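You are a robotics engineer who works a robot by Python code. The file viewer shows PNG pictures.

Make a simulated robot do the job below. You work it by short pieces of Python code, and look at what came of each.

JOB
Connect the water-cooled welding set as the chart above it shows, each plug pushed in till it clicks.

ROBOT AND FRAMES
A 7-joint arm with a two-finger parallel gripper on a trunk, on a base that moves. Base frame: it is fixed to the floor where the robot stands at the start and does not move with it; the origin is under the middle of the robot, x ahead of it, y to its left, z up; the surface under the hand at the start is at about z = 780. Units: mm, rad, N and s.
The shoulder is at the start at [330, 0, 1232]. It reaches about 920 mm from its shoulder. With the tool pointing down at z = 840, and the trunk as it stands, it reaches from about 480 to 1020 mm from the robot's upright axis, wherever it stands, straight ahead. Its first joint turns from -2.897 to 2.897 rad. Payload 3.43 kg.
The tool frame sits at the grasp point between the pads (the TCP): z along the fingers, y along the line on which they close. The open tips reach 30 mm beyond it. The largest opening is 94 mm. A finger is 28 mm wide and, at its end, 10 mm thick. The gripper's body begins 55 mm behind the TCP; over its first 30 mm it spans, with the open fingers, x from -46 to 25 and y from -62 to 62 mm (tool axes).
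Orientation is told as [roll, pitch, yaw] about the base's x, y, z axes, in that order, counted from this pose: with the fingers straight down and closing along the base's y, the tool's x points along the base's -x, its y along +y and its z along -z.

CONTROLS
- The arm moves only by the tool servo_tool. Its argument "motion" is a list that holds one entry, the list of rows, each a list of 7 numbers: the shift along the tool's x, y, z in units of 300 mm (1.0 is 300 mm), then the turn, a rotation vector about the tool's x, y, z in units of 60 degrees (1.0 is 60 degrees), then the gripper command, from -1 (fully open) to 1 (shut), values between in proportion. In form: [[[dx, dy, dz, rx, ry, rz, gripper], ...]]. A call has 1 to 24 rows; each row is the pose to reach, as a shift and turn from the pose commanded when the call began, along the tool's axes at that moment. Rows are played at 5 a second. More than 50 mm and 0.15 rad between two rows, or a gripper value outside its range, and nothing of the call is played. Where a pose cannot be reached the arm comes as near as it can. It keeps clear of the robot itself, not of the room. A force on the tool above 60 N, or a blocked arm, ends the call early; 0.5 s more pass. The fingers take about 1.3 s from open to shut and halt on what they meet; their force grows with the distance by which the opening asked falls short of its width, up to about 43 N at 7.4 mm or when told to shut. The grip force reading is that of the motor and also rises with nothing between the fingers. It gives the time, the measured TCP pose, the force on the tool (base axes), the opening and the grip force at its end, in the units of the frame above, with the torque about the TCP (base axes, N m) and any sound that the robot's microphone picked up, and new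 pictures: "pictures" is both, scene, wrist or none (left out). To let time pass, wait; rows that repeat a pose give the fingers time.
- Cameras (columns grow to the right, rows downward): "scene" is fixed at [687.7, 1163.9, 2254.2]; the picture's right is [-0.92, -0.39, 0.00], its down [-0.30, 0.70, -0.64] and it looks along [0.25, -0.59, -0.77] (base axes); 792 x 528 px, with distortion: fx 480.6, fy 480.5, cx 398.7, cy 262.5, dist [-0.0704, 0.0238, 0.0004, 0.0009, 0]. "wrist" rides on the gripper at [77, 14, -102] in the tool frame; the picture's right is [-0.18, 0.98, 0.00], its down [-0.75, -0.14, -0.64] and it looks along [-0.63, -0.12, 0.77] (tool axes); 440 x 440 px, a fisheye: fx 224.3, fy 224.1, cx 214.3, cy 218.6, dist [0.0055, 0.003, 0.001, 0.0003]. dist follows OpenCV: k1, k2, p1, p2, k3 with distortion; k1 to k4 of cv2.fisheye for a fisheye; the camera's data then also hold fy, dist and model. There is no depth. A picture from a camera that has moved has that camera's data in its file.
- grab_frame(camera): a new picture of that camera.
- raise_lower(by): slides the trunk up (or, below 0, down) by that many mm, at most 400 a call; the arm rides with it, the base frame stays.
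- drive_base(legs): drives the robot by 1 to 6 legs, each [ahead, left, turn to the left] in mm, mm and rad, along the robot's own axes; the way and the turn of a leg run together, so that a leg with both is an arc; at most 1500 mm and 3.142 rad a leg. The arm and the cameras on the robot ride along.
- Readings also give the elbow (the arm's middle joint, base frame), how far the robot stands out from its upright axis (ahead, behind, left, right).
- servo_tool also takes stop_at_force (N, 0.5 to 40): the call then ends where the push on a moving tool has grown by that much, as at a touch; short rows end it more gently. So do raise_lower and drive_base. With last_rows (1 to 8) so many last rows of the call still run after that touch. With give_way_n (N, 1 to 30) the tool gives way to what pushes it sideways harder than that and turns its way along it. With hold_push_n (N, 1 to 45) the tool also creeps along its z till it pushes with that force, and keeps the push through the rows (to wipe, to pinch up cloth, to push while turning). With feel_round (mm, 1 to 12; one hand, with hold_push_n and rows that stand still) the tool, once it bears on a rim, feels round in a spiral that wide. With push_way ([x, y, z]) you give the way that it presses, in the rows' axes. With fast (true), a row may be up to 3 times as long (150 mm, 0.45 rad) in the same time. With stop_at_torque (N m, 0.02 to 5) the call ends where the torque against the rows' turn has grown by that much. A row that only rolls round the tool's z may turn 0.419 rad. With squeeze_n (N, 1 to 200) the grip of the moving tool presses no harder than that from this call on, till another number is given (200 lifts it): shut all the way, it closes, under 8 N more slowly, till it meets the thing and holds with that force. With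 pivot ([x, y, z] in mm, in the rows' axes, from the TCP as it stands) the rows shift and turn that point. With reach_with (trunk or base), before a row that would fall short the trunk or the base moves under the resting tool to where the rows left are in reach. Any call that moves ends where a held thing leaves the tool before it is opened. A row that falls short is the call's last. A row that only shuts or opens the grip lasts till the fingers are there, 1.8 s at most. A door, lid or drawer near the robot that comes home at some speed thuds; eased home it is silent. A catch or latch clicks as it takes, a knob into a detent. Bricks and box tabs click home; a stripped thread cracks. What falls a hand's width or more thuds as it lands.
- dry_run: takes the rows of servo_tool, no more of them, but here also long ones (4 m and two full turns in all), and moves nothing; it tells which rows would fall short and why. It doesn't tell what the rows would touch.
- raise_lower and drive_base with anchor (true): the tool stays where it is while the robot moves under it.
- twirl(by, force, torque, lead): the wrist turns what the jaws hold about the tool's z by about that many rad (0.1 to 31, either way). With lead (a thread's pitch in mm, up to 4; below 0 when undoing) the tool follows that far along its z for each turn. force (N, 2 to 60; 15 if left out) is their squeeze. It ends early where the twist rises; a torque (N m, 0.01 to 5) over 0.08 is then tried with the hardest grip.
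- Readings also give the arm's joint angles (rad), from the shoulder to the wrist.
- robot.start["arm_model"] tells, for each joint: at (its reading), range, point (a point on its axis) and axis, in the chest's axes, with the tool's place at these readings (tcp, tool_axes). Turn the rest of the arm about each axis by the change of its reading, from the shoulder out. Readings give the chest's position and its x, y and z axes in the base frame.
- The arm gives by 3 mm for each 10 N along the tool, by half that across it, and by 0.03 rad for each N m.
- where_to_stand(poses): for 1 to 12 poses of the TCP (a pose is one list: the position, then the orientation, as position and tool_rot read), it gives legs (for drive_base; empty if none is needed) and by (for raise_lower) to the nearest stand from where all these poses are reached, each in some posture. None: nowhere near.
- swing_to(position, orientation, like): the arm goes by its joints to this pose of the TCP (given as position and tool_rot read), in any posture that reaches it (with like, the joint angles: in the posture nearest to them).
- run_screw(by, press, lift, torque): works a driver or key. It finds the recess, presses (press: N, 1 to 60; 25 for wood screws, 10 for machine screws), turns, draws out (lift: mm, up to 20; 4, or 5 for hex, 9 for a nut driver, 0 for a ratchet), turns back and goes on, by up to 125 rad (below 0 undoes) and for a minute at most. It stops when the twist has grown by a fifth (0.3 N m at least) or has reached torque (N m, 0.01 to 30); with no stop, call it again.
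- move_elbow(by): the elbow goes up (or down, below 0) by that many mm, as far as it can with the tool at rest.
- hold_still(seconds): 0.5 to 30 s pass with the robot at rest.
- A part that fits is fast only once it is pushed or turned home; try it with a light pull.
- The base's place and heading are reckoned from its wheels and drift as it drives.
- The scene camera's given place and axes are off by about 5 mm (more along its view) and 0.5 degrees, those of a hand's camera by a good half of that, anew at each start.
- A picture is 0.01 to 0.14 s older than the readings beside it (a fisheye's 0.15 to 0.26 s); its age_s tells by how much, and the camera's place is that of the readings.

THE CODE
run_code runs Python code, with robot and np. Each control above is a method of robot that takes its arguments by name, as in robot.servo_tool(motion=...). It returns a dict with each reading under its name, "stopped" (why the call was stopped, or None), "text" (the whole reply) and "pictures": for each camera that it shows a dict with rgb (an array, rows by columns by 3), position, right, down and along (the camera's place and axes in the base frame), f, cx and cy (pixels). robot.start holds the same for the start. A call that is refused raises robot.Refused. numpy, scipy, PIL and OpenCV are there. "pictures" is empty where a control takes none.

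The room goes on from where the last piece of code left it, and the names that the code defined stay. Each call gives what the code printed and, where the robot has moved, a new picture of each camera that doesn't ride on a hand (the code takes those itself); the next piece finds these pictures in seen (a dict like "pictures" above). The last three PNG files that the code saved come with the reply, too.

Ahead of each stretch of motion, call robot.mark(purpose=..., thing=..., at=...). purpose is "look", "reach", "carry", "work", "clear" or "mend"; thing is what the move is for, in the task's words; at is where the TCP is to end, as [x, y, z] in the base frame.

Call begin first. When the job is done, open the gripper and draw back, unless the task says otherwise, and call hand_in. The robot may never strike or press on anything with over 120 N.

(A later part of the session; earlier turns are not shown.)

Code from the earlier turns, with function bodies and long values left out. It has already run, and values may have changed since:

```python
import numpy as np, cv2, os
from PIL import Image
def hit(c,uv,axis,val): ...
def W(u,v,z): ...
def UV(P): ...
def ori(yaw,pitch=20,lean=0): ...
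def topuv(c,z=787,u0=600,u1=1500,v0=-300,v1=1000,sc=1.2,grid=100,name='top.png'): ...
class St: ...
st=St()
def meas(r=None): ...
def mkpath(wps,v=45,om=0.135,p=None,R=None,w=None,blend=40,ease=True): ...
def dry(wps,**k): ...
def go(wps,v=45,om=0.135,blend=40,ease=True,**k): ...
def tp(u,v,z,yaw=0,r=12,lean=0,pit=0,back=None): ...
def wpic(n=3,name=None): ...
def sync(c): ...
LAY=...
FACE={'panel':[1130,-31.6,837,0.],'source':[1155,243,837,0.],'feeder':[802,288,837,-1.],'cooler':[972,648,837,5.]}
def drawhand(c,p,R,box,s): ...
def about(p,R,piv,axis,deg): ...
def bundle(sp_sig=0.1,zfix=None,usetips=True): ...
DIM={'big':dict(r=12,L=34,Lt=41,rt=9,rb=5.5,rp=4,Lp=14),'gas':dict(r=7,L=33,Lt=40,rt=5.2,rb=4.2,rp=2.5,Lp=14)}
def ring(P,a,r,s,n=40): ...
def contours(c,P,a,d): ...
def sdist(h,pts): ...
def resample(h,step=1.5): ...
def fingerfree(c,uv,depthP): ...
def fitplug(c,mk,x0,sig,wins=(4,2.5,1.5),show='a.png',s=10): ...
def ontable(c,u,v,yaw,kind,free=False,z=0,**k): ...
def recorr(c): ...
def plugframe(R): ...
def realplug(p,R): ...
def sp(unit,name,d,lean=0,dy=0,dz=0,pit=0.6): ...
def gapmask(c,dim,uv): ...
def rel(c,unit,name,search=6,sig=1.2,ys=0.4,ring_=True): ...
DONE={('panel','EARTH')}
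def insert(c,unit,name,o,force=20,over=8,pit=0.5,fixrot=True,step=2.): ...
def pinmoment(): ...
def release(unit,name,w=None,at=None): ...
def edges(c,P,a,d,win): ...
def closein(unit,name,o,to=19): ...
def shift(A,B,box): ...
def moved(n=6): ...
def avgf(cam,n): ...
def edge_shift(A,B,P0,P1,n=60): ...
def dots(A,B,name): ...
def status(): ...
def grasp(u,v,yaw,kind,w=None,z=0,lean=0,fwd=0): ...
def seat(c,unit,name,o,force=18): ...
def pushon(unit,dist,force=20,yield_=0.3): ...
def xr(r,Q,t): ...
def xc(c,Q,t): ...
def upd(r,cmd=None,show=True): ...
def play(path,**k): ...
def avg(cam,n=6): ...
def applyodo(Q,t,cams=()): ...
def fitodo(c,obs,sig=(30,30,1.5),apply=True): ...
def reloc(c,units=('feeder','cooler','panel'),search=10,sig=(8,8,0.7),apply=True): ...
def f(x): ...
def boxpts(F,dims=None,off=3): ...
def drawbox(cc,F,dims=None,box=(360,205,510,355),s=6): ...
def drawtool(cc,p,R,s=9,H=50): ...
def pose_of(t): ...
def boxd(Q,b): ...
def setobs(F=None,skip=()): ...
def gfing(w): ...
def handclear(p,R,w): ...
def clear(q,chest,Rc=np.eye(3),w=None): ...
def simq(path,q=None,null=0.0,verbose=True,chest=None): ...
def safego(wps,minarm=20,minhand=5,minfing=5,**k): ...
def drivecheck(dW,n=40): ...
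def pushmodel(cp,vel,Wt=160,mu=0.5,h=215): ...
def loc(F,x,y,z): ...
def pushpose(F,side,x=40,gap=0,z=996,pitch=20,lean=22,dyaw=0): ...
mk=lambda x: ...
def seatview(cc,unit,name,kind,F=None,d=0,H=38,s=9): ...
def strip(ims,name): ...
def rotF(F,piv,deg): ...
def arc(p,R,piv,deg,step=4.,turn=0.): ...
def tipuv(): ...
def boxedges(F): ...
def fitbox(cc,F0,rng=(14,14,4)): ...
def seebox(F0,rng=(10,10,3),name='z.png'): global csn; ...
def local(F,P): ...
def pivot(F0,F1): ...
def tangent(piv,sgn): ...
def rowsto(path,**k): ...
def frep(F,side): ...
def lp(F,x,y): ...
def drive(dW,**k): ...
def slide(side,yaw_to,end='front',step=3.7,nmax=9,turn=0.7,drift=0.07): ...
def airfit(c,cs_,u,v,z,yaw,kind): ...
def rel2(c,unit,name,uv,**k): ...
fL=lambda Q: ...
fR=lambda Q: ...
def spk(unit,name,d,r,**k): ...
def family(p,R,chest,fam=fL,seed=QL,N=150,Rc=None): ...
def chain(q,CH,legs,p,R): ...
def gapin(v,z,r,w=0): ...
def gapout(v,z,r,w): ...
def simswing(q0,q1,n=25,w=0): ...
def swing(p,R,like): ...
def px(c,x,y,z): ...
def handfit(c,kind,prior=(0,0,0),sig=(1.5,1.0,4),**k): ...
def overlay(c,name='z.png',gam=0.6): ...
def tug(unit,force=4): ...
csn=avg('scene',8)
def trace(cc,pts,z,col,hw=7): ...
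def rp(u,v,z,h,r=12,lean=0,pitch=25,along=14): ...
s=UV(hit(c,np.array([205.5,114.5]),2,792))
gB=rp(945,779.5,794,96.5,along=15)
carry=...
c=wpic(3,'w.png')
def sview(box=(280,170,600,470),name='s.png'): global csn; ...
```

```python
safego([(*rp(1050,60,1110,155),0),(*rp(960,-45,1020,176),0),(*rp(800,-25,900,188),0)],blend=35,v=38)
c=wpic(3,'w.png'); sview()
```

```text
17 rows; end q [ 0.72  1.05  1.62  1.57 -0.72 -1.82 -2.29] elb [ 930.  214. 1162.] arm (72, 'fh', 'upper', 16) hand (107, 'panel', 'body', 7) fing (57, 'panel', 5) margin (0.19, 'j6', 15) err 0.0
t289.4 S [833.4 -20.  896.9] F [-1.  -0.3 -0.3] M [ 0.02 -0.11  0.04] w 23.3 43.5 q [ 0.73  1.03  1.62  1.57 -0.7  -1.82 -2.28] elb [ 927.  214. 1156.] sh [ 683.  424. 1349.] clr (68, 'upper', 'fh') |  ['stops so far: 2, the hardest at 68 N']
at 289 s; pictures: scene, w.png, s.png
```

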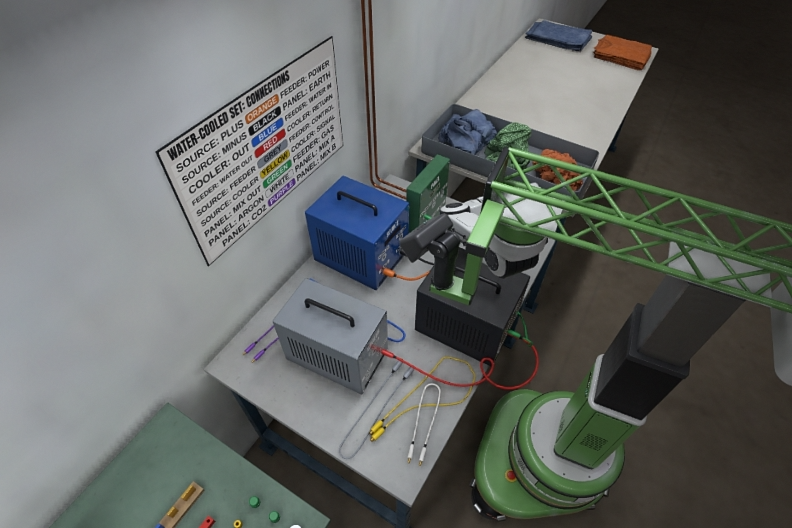

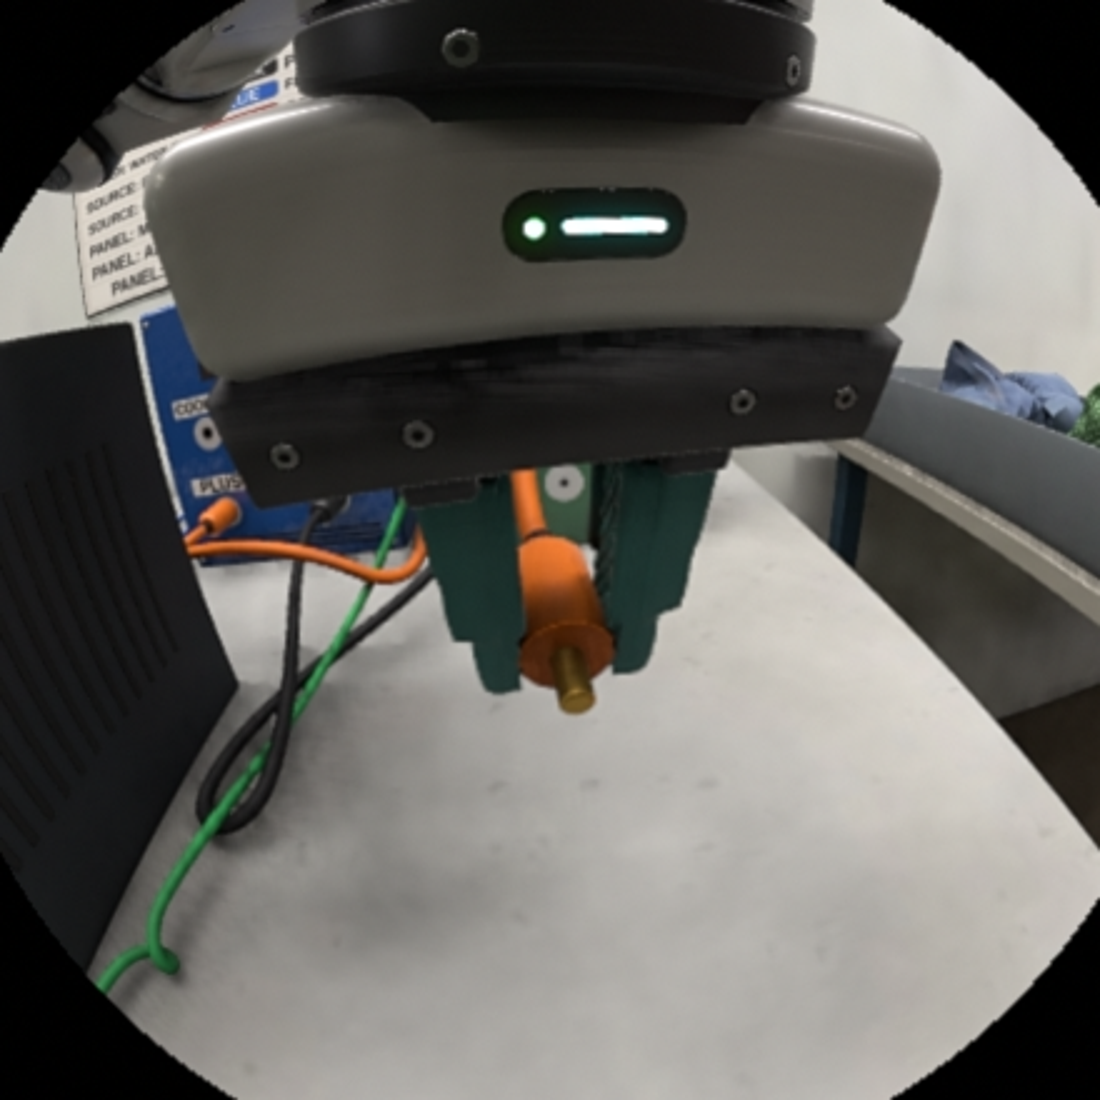

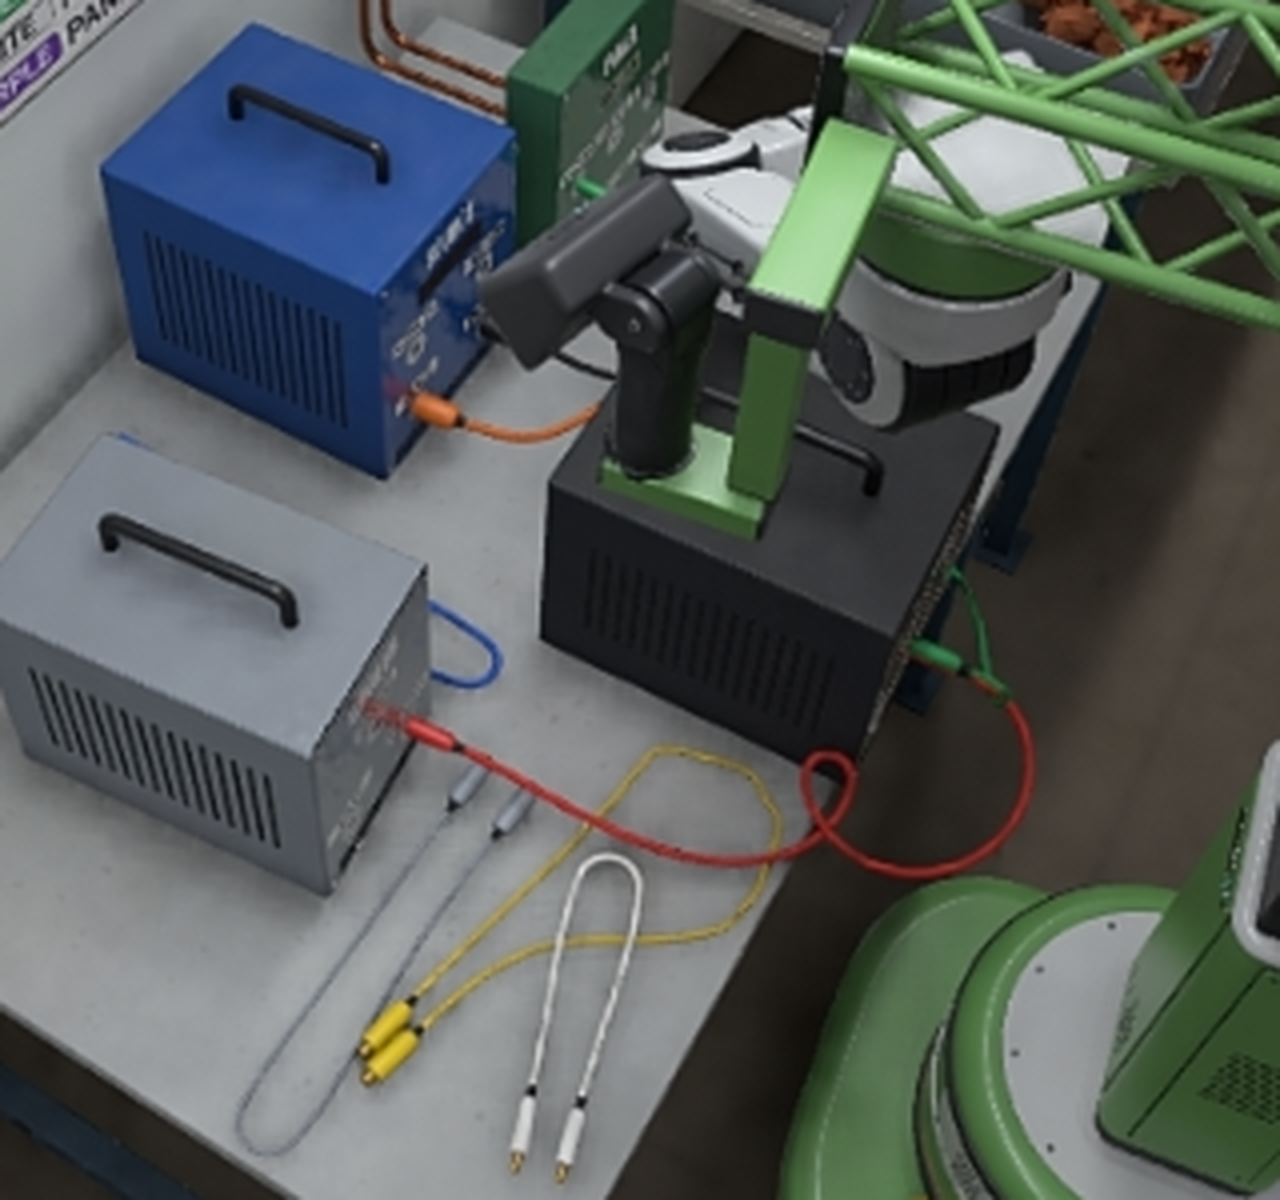

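```python
lay=rp(722,25,794,186)
safego([(*rp(740,10,840,187),0),(lay[0]+[0,0,7],lay[1],0)],blend=15,v=35)
r=play([(lay[0]+[0,0,dz],lay[1],0) for dz in(4,2,0,-2)],stop_at_force=2.5)
c=wpic(3,'w.png')
```

```text
5 rows; end q [ 0.79  0.86  1.75  1.54 -0.57 -1.75 -2.42] elb [ 881.  227. 1102.] arm (2, 'feeder', 'elb', 4) hand (98, 'feeder', 'body', 4) fing (130, 'feeder', 4) margin (0.18, 'j6', 0) err 0.0
Traceback (most recent call last):
  File "code138", line 2, in <module>
    safego([(*rp(740,10,840,187),0),(lay[0]+[0,0,7],lay[1],0)],blend=15,v=35)
    ~~~~~~^^^^^^^^^^^^^^^^^^^^^^^^^^^^^^^^^^^^^^^^^^^^^^^^^^^^^^^^^^^^^^^^^^^
  File "code81", line 44, in safego
    assert st.sim[0]>=minarm and st.sim[1]>=minhand and st.sim[3]<3 and st.sim[4]>=minfing, st.sim
           ^^^^^^^^^^^^^^^^^^^^^^^^^^^^^^^^^^^^^^^^^^^^^^^^^^^^^^^^^^^^^^^^^^^^^^^^^^^^^^^
AssertionError: (2, 98, 0.18, np.float64(3.774113816770576e-13), 130)
at 289 s; pictures: none, as the robot has not moved
```

```python
keep=(st.p.copy(),st.R.copy()); r=upd(robot.move_elbow(by=70),keep)
safego([(*rp(740,10,840,187),0),(lay[0]+[0,0,7],lay[1],0)],blend=15,v=35)
r=play([(lay[0]+[0,0,dz],lay[1],0) for dz in(4,2,0,-2)],stop_at_force=2.5)
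c=wpic(3,'w.png')
```

```text
t290.5 S [833.6 -19.8 896.5] F [-1.7  0.4 -0.2] M [ 0.03 -0.07  0.08] w 23.5 42.8 q [ 0.81  1.27  1.87  1.52 -0.98 -1.61 -2.46] elb [ 935.  176. 1226.] sh [ 683.  423. 1351.] clr (140, 'elb', 'feeder') |  ['stops so far: 2, the hardest at 68 N']
5 rows; end q [ 0.92  1.08  1.98  1.5  -0.85 -1.55 -2.63] elb [ 887.  173. 1165.] arm (71, 'feeder', 'elb', 4) hand (98, 'feeder', 'body', 4) fing (130, 'feeder', 4) margin (0.37, 'j7', 4) err 0.0
t292.1 S [754.5  32.2 798.1] F [ 0.1 -0.6  0. ] M [ 0.03 -0.02  0.06] w 23.5 42.9 q [ 0.92  1.07  1.97  1.49 -0.84 -1.56 -2.63] elb [ 888.  175. 1159.] sh [ 683.  423. 1348.] clr (65, 'elb', 'feeder') |  ['stops so far: 2, the hardest at 68 N']
t293.4 S [756.1  30.  792.7] F [-0.1 -0.1  1.1] M [ 0.   -0.02  0.05] w 23.5 43.0 q [ 0.92  1.07  1.98  1.47 -0.84 -1.54 -2.62] elb [ 887.  175. 1159.] sh [ 683.  424. 1349.] clr (65, 'elb', 'feeder') | stopped in row 4: the force on the tool changed by as much as was asked; th ['stops so far: 2, the hardest at 68 N']
at 293 s; pictures: scene, w.png
```

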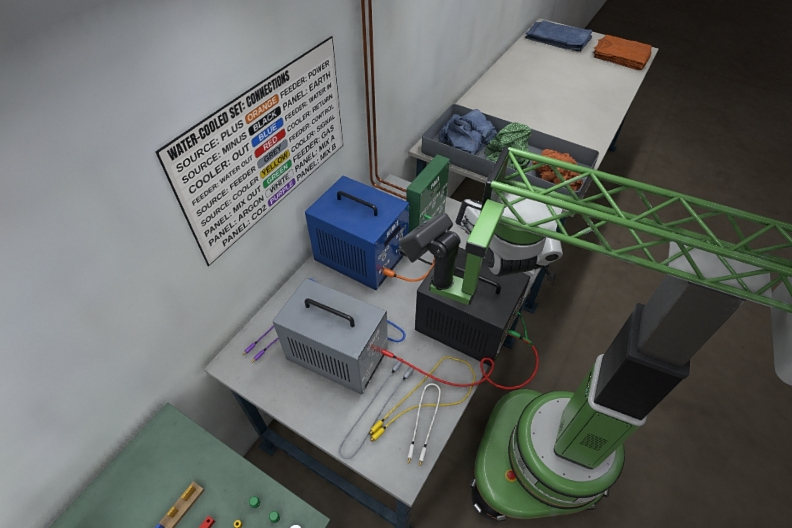

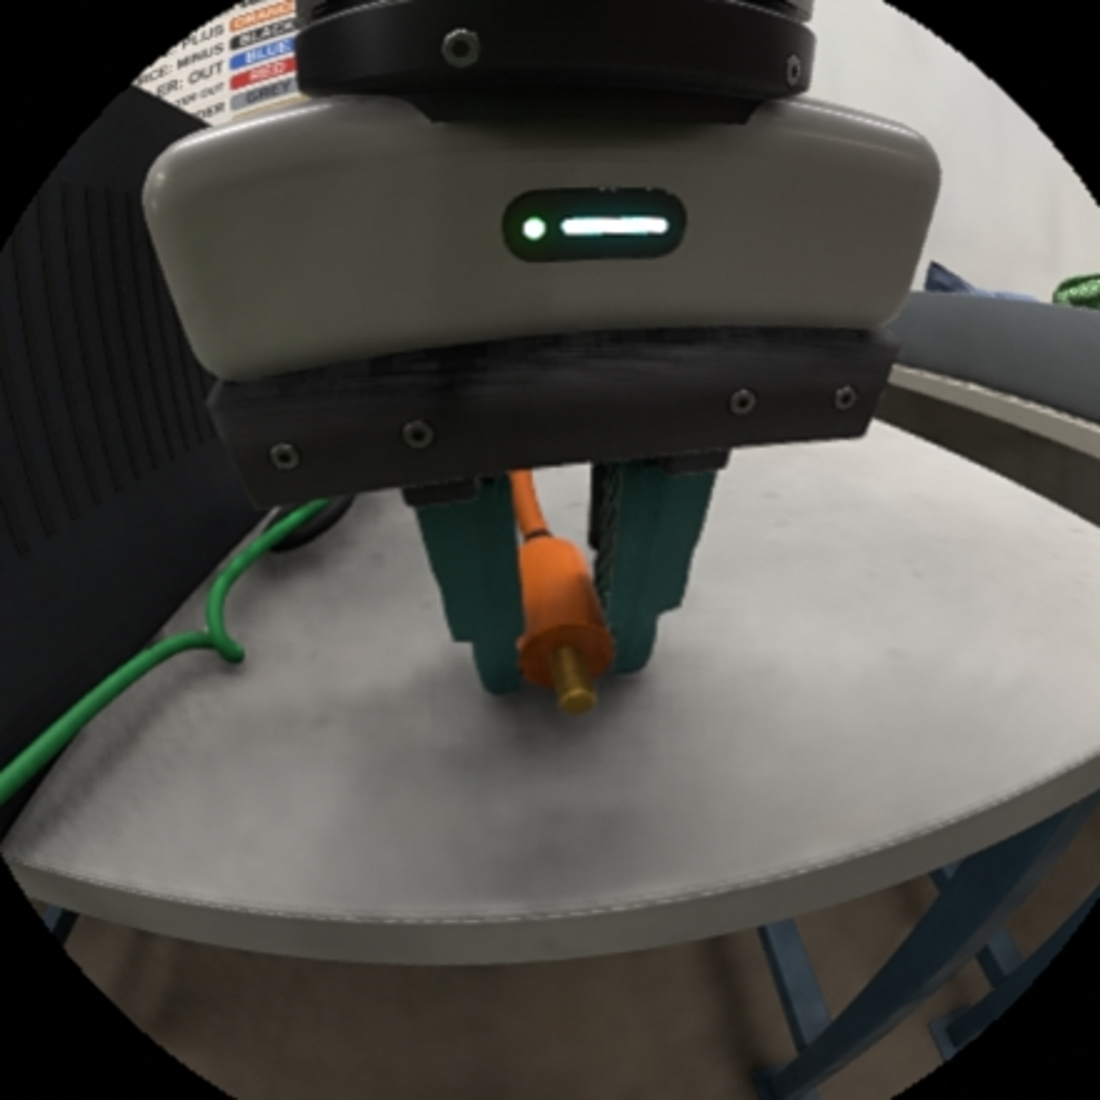

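```python
robot.mark(purpose='clear',thing='orange plug, laid beside the feeder',at=[float(x) for x in W(790,20,960)])
play([(st.p,st.R,42)]); st.held=0; st.p,st.R=meas()
safego([(st.p+[0,0,50],st.R,40),(W(830,15,1000),ori(0,22,0),34)],blend=20)
c=wpic(3,'w.png')
st.rad=9; st.kind='sig'; st.hx=np.zeros(5)
hovG=tp(873,605,850,-90,9)
toG=[(W(1000,90,1090),ori(-10,22,0),30),(W(1050,330,1100),ori(-30,22,0),30),(*tp(900,560,1075,-70,9),28),(*tp(868,630,940,-88,9),28),(*hovG,28)]
q=simq(mkpath(toG,blend=30)); simq(mkpath([(*tp(874,570,789,-90,9),28)],p=hovG[0],R=hovG[1],w=28),q)
```

```text
t294.2 S [756.1  30.  792.4] F [-0.   0.8  0.6] M [ 0.02 -0.02  0.  ] w 42.5 0.1 q [ 0.92  1.07  1.98  1.47 -0.84 -1.54 -2.62] elb [ 887.  175. 1159.] sh [ 683.  424. 1349.] clr (64, 'elb', 'feeder') |  ['mean force: [-0.44, 0.8, 0.71]', 'stops so far: 2, the hardest at 68 N']
6 rows; end q [ 0.62  1.43  1.84  1.82 -1.09 -1.62 -2.37] elb [ 991.  223. 1287.] arm (79, 'feeder', 'elb', 0) hand (97, 'feeder', 'body', 0) fing (120, 'feeder', 0) margin (0.37, 'j6', 2) err 0.0
t295.9 S [862.1  12.8 980. ] F [ 0.5 -0.1  0.1] M [ 0.   -0.02 -0.04] w 34.5 0.1 q [ 0.61  1.42  1.82  1.82 -1.08 -1.64 -2.35] elb [ 994.  226. 1282.] sh [ 683.  423. 1348.] clr (175, 'upper', 'fh') |  ['stops so far: 2, the hardest at 68 N']
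24 rows; end q [-1.65  1.45  2.38  1.79 -1.71 -0.82  1.73] elb [ 628.  784. 1275.] arm (56, 'cooler', 'wristax', 23) hand (30, 'cooler', 'body', 23) fing (29, 'pRETURN', 23) margin (0.16, 'j4', 13) err 0.0
2 rows; end q [-1.74  1.19  2.32  1.71 -1.45 -0.95  1.67] elb [ 608.  750. 1186.] arm (47, 'cooler', 'wristax', 1) hand (4, 'pRETURN', 'body', 1) fing (14, 'pRETURN', 1) margin (0.14, 'j3', 0) err 0.0
at 296 s; pictures: scene, w.png
```

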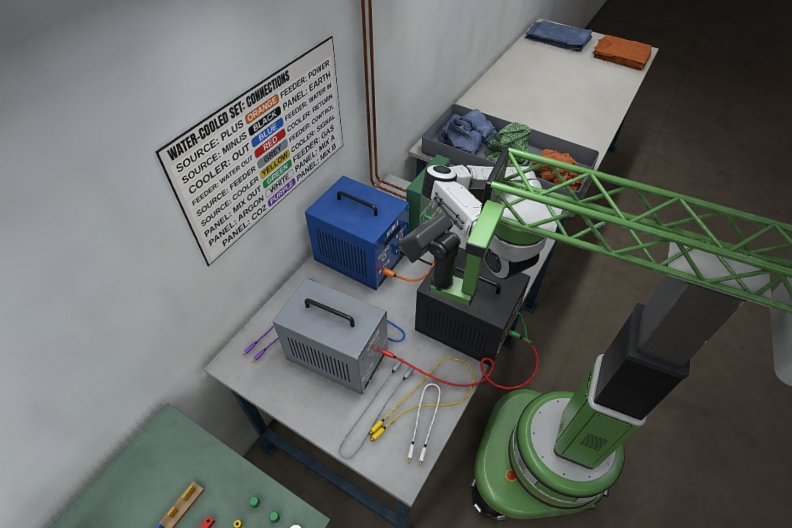

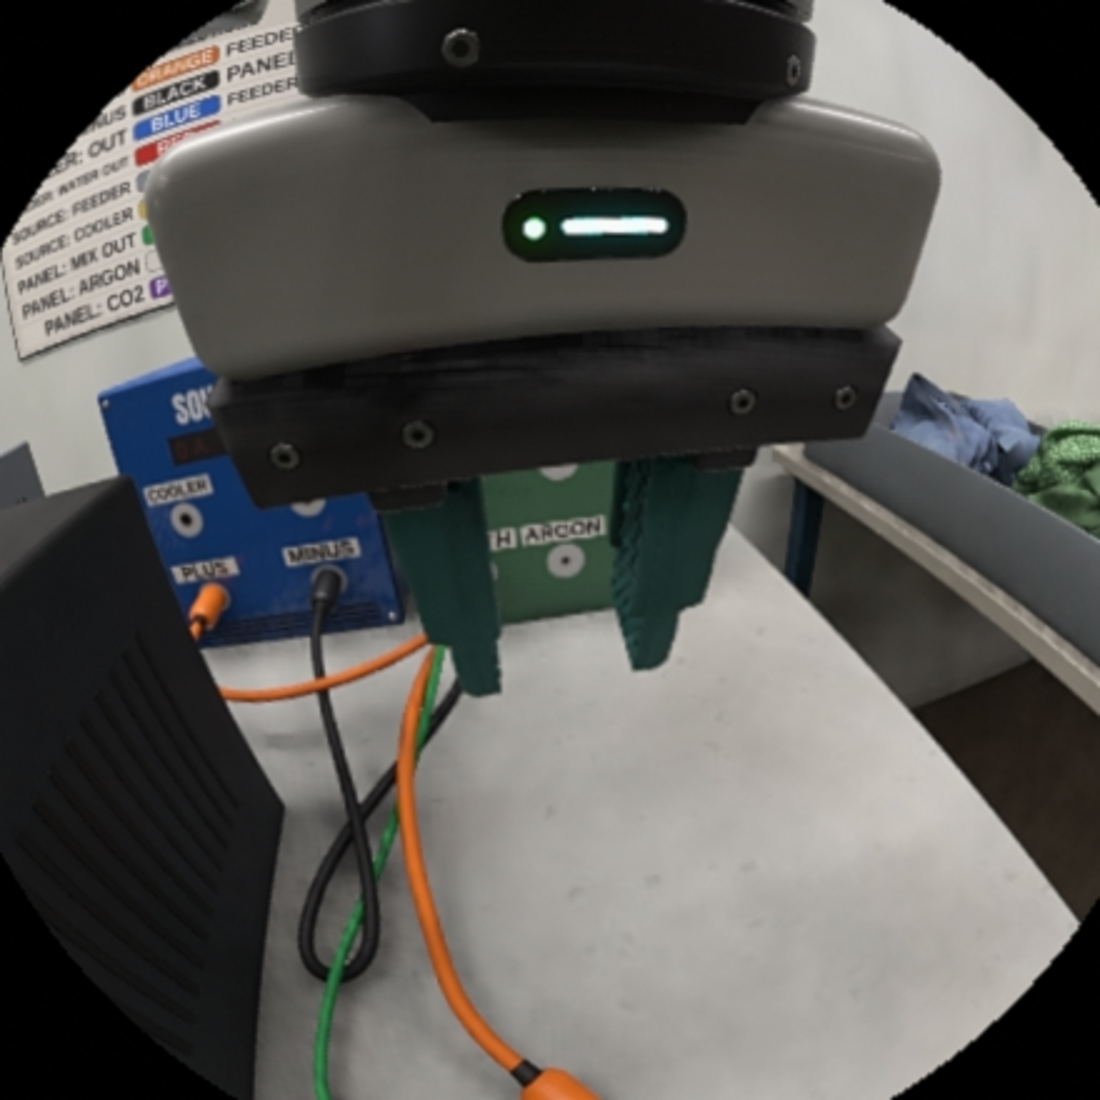

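```python
import inspect
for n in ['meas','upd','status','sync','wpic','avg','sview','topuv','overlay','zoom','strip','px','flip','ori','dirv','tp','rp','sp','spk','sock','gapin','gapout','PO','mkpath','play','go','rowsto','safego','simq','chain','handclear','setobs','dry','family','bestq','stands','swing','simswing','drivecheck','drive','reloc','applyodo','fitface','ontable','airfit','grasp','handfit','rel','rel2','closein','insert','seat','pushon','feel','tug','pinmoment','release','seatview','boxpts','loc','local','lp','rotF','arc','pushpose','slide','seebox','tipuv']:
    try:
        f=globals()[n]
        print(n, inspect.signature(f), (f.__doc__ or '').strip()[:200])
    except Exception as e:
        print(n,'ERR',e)
print(DIM); print(DONE); print(FACE); print(LAY)
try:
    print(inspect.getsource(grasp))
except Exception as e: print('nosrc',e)
status()
```

```text
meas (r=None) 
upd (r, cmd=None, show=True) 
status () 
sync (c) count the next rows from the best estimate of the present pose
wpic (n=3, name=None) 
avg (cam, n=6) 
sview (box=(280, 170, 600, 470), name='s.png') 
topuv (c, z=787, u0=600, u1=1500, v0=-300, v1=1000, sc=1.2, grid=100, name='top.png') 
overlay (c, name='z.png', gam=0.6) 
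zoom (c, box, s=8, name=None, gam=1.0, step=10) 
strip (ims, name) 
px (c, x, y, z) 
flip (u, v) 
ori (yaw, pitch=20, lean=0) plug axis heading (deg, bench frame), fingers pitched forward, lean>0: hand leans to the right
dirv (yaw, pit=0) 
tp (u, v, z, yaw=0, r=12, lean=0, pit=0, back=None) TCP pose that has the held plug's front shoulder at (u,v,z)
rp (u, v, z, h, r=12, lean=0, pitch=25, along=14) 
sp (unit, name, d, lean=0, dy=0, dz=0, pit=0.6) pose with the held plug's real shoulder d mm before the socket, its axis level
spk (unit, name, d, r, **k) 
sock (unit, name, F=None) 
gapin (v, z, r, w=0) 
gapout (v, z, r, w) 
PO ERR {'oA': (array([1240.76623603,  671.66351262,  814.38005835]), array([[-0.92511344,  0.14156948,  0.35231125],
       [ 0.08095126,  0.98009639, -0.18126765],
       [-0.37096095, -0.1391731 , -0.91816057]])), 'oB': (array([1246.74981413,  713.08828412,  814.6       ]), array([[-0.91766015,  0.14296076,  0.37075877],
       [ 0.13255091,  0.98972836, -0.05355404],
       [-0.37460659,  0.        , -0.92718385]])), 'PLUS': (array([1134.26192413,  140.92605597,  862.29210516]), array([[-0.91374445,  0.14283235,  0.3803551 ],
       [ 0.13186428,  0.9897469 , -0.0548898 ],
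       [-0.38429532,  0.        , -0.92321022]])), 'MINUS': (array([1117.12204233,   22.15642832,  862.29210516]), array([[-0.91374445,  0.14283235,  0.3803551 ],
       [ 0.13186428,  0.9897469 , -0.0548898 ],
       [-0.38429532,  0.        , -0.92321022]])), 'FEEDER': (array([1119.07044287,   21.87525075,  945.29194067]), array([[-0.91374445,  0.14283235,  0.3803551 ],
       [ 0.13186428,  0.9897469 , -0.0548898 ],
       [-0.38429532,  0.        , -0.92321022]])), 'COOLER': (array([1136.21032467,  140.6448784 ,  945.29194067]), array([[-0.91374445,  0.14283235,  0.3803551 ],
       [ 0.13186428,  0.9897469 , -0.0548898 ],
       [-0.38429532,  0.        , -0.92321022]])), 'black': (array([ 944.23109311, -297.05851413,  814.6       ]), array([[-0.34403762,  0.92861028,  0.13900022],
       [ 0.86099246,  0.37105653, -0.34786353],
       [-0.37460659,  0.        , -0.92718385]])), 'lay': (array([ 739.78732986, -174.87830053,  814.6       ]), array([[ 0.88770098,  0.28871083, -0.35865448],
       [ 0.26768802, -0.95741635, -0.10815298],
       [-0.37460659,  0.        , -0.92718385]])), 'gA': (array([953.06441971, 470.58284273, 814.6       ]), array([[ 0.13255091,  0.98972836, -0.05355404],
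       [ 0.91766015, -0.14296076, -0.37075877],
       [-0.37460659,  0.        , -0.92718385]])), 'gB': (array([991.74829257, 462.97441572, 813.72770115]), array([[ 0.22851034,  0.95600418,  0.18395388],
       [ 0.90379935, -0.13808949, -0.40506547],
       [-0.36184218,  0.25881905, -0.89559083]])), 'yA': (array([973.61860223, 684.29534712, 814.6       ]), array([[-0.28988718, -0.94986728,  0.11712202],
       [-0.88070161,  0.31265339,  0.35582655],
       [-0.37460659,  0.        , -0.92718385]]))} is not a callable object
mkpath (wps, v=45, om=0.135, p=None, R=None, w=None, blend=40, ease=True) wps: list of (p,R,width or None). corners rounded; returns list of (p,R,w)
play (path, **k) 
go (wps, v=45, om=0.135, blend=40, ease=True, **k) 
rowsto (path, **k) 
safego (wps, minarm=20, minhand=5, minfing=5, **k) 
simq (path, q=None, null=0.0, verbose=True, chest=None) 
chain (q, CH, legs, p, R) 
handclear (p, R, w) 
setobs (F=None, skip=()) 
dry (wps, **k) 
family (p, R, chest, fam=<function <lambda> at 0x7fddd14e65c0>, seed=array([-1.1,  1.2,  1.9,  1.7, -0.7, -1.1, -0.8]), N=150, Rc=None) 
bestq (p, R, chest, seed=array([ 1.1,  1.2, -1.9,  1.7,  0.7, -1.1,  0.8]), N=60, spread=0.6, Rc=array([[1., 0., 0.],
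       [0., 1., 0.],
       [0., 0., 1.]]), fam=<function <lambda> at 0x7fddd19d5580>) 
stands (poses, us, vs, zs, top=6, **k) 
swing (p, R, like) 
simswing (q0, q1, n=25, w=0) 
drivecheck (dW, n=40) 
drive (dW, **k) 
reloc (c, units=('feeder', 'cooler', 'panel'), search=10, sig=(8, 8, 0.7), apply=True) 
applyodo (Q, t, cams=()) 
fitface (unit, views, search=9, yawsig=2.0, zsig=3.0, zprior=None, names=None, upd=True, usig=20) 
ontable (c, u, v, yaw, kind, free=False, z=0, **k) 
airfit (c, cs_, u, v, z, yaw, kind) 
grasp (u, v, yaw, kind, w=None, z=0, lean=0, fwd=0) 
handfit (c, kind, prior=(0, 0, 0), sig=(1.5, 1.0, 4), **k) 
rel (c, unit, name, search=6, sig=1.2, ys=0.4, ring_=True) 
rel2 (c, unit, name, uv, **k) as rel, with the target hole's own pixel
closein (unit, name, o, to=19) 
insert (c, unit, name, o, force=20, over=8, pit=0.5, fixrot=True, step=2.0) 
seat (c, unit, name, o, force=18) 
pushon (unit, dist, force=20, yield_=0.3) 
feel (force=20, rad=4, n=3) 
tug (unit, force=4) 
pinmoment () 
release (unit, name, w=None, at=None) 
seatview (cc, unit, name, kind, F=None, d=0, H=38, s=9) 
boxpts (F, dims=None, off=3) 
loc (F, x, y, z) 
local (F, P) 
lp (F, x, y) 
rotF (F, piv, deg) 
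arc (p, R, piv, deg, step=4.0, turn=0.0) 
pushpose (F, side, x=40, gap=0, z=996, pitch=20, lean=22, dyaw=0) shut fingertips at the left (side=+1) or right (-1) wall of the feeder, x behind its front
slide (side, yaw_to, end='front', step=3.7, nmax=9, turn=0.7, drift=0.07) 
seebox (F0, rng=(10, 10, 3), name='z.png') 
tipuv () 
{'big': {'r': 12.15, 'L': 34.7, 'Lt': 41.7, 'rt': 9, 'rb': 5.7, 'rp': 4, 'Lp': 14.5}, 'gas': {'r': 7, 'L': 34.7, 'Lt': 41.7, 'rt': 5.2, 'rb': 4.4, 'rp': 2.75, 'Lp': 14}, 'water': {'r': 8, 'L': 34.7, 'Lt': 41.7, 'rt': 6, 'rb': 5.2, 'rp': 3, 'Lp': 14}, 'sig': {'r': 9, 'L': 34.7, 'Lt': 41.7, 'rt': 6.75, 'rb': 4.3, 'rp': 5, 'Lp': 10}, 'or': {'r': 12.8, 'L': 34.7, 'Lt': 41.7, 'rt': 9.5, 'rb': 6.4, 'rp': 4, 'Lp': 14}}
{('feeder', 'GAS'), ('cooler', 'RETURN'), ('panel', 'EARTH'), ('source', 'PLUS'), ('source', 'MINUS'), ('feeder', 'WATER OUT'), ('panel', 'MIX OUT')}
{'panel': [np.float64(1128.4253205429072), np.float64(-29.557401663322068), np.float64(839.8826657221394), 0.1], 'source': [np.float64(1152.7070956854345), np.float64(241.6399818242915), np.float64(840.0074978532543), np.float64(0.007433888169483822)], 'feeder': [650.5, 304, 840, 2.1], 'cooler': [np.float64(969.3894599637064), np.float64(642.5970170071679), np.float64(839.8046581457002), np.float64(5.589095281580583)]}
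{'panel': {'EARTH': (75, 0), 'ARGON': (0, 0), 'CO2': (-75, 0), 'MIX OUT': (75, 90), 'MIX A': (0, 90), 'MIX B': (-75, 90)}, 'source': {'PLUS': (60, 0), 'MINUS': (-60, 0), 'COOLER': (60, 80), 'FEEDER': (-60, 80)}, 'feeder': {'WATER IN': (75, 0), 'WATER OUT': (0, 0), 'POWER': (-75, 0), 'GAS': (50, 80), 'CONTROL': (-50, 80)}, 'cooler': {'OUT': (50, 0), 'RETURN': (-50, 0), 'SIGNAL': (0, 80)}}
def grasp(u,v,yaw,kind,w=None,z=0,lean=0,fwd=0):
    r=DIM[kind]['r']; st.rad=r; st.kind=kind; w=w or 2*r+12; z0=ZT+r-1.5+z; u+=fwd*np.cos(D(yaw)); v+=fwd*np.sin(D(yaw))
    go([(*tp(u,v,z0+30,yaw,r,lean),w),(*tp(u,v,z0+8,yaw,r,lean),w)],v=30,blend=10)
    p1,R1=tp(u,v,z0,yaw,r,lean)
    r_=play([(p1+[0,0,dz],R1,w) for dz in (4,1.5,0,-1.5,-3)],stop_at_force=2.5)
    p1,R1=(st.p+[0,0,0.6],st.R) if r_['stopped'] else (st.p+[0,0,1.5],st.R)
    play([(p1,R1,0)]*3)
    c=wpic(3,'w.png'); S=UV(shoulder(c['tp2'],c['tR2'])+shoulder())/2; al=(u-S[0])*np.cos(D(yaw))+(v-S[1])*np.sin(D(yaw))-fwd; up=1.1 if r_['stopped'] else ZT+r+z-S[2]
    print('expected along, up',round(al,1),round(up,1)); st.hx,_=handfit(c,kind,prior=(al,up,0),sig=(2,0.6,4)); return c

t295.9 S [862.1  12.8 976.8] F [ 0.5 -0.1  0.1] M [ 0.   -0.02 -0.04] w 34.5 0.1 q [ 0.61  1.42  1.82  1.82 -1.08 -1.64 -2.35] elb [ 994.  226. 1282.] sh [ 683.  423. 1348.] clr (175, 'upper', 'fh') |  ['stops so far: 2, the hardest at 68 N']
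at 296 s; pictures: none, as the robot has not moved
```

```python
print([ (UV(a[0]).round(0), a[2]) for a in toG])
```

```text
[(array([1000.,   90., 1090.]), 30), (array([1050.,  330., 1100.]), 30), (array([ 890.,  588., 1101.]), 28), (array([867., 660., 966.]), 28), (array([873., 635., 876.]), 28)]
at 296 s; pictures: none, as the robot has not moved
```

```python
sview(); topuv(csn)
```

```text
at 296 s; pictures: s.png, top.png
```

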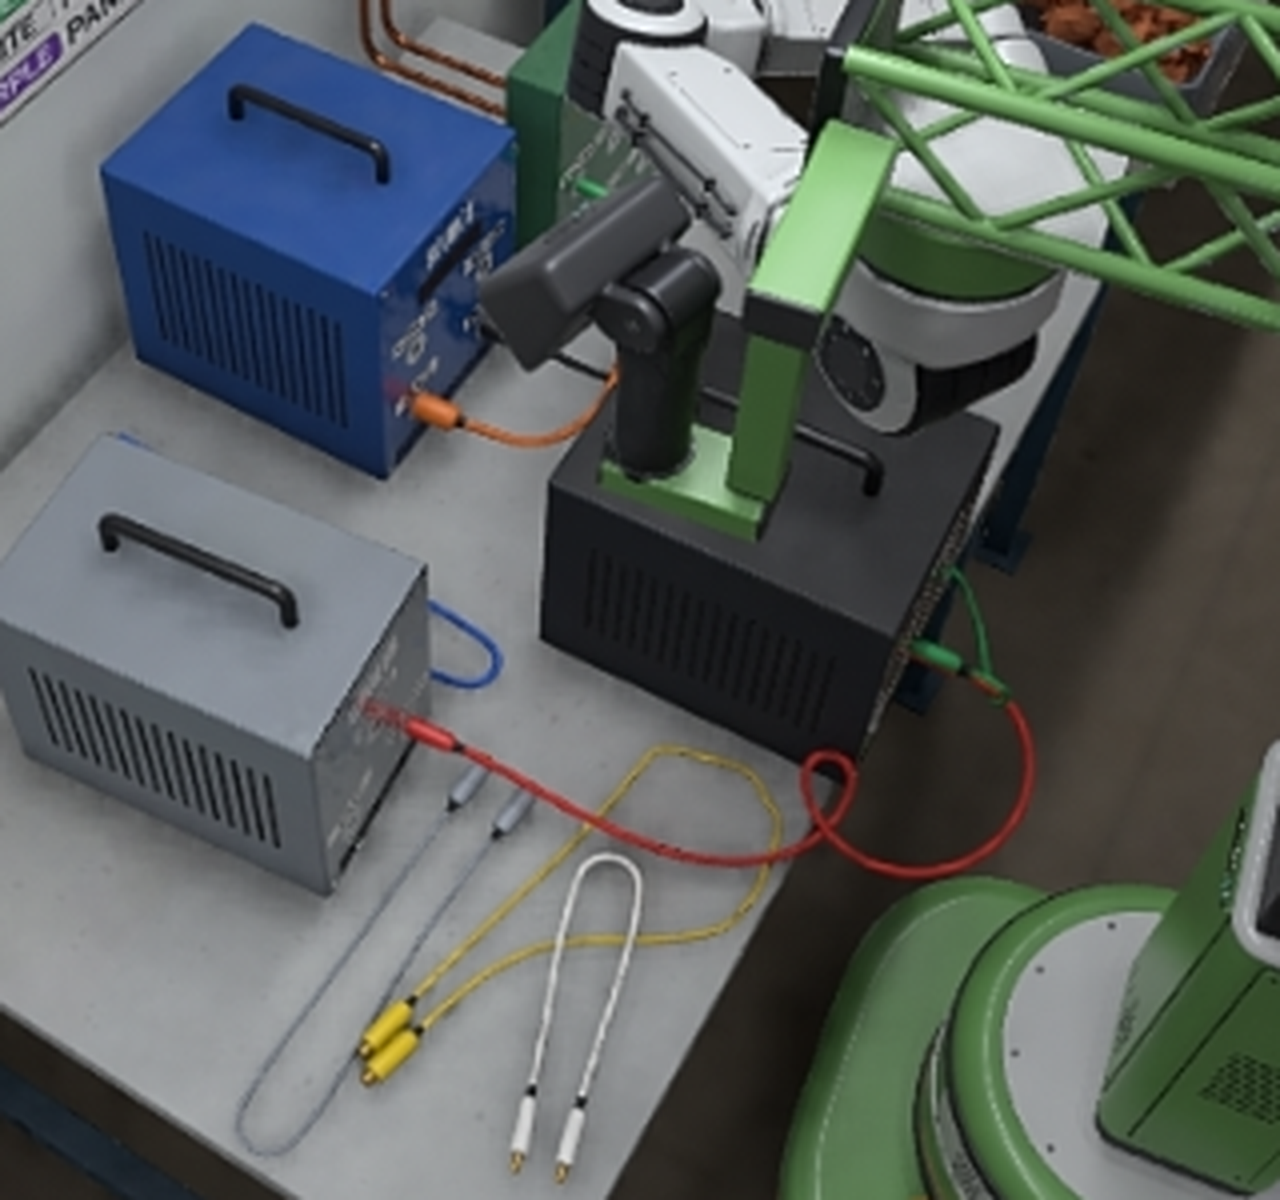

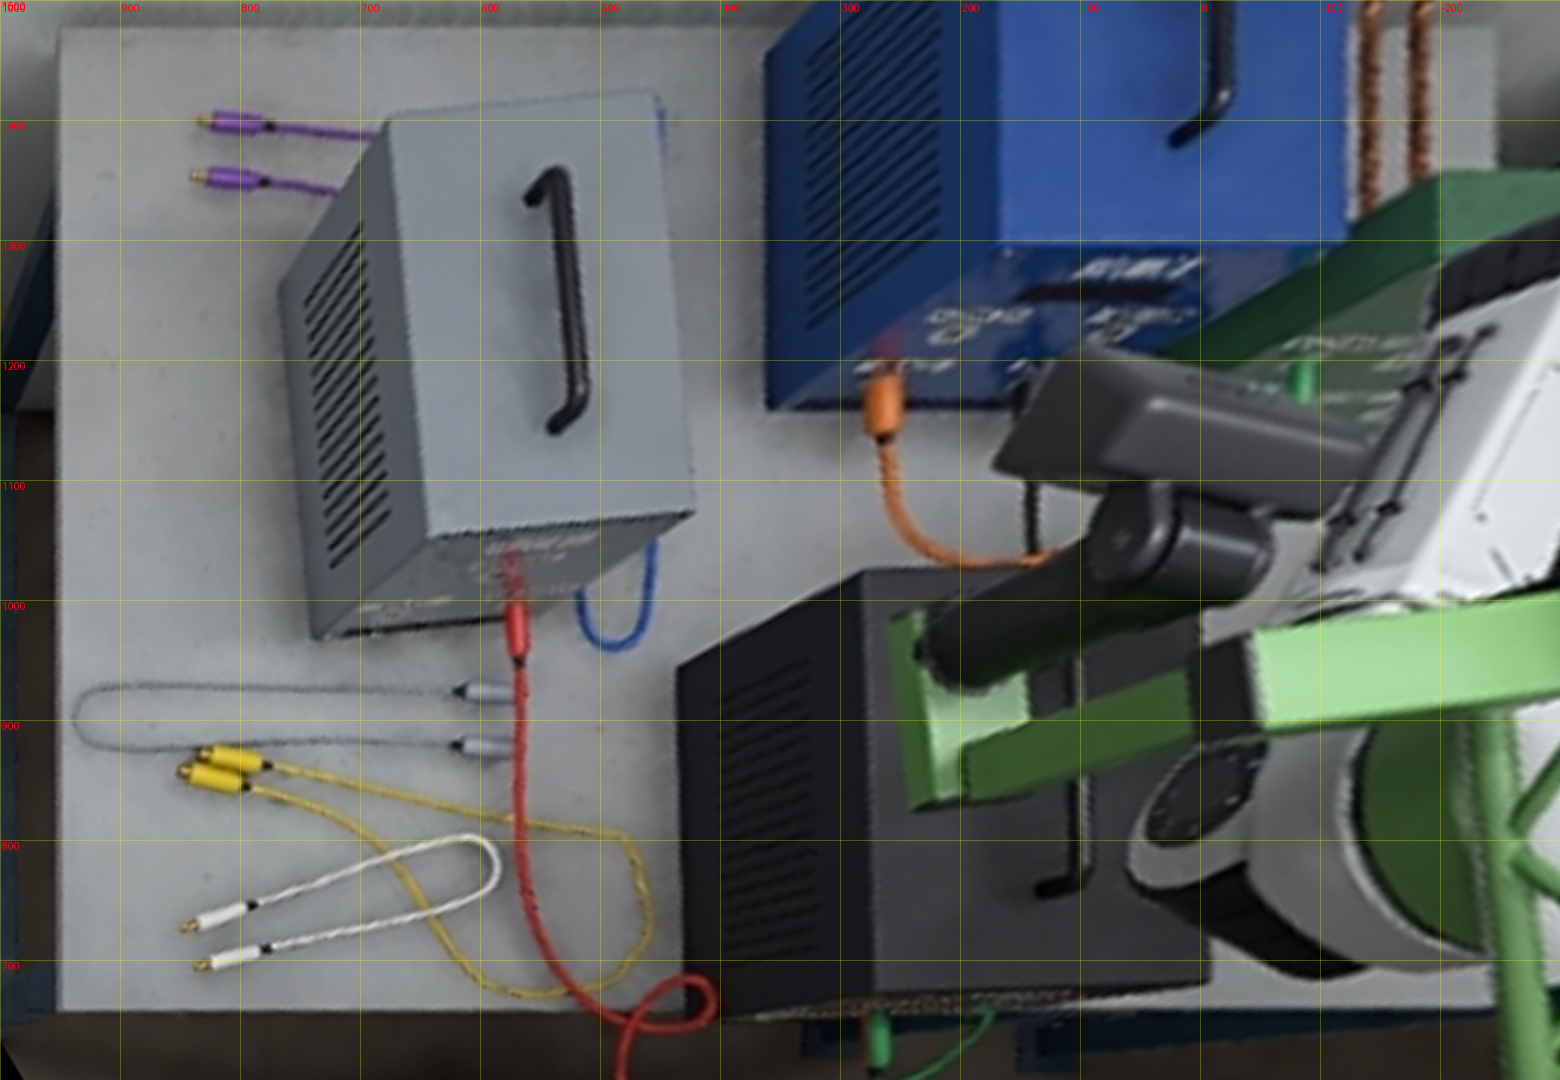

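```python
setobs()
robot.mark(purpose='reach',thing='grey lead, first plug',at=[float(x) for x in tp(875,571,789,-90,9)[0]])
r=safego(toG,blend=30)
c=wpic(3,'w.png'); sview()
```

```text
24 rows; end q [-1.65  1.45  2.38  1.79 -1.71 -0.82  1.73] elb [ 628.  784. 1275.] arm (56, 'cooler', 'wristax', 23) hand (30, 'cooler', 'body', 23) fing (29, 'pRETURN', 23) margin (0.16, 'j4', 13) err 0.0
t298.8 S [1065.3  326.5 1070.9] F [-0.6  0.   0.1] M [-0.01 -0.01 -0.01] w 30.6 0.0 q [-0.73  1.83  1.88  2.3  -1.22 -0.93 -1.01] elb [ 943.  676. 1440.] sh [ 683.  423. 1350.] clr (195, 'wristax', 'fh') |  ['out of reach, approached as far as the arm can: row 12 (row ', 'stops so far: 2, the hardest at 68 N']
at 299 s; pictures: scene, w.png, s.png
```

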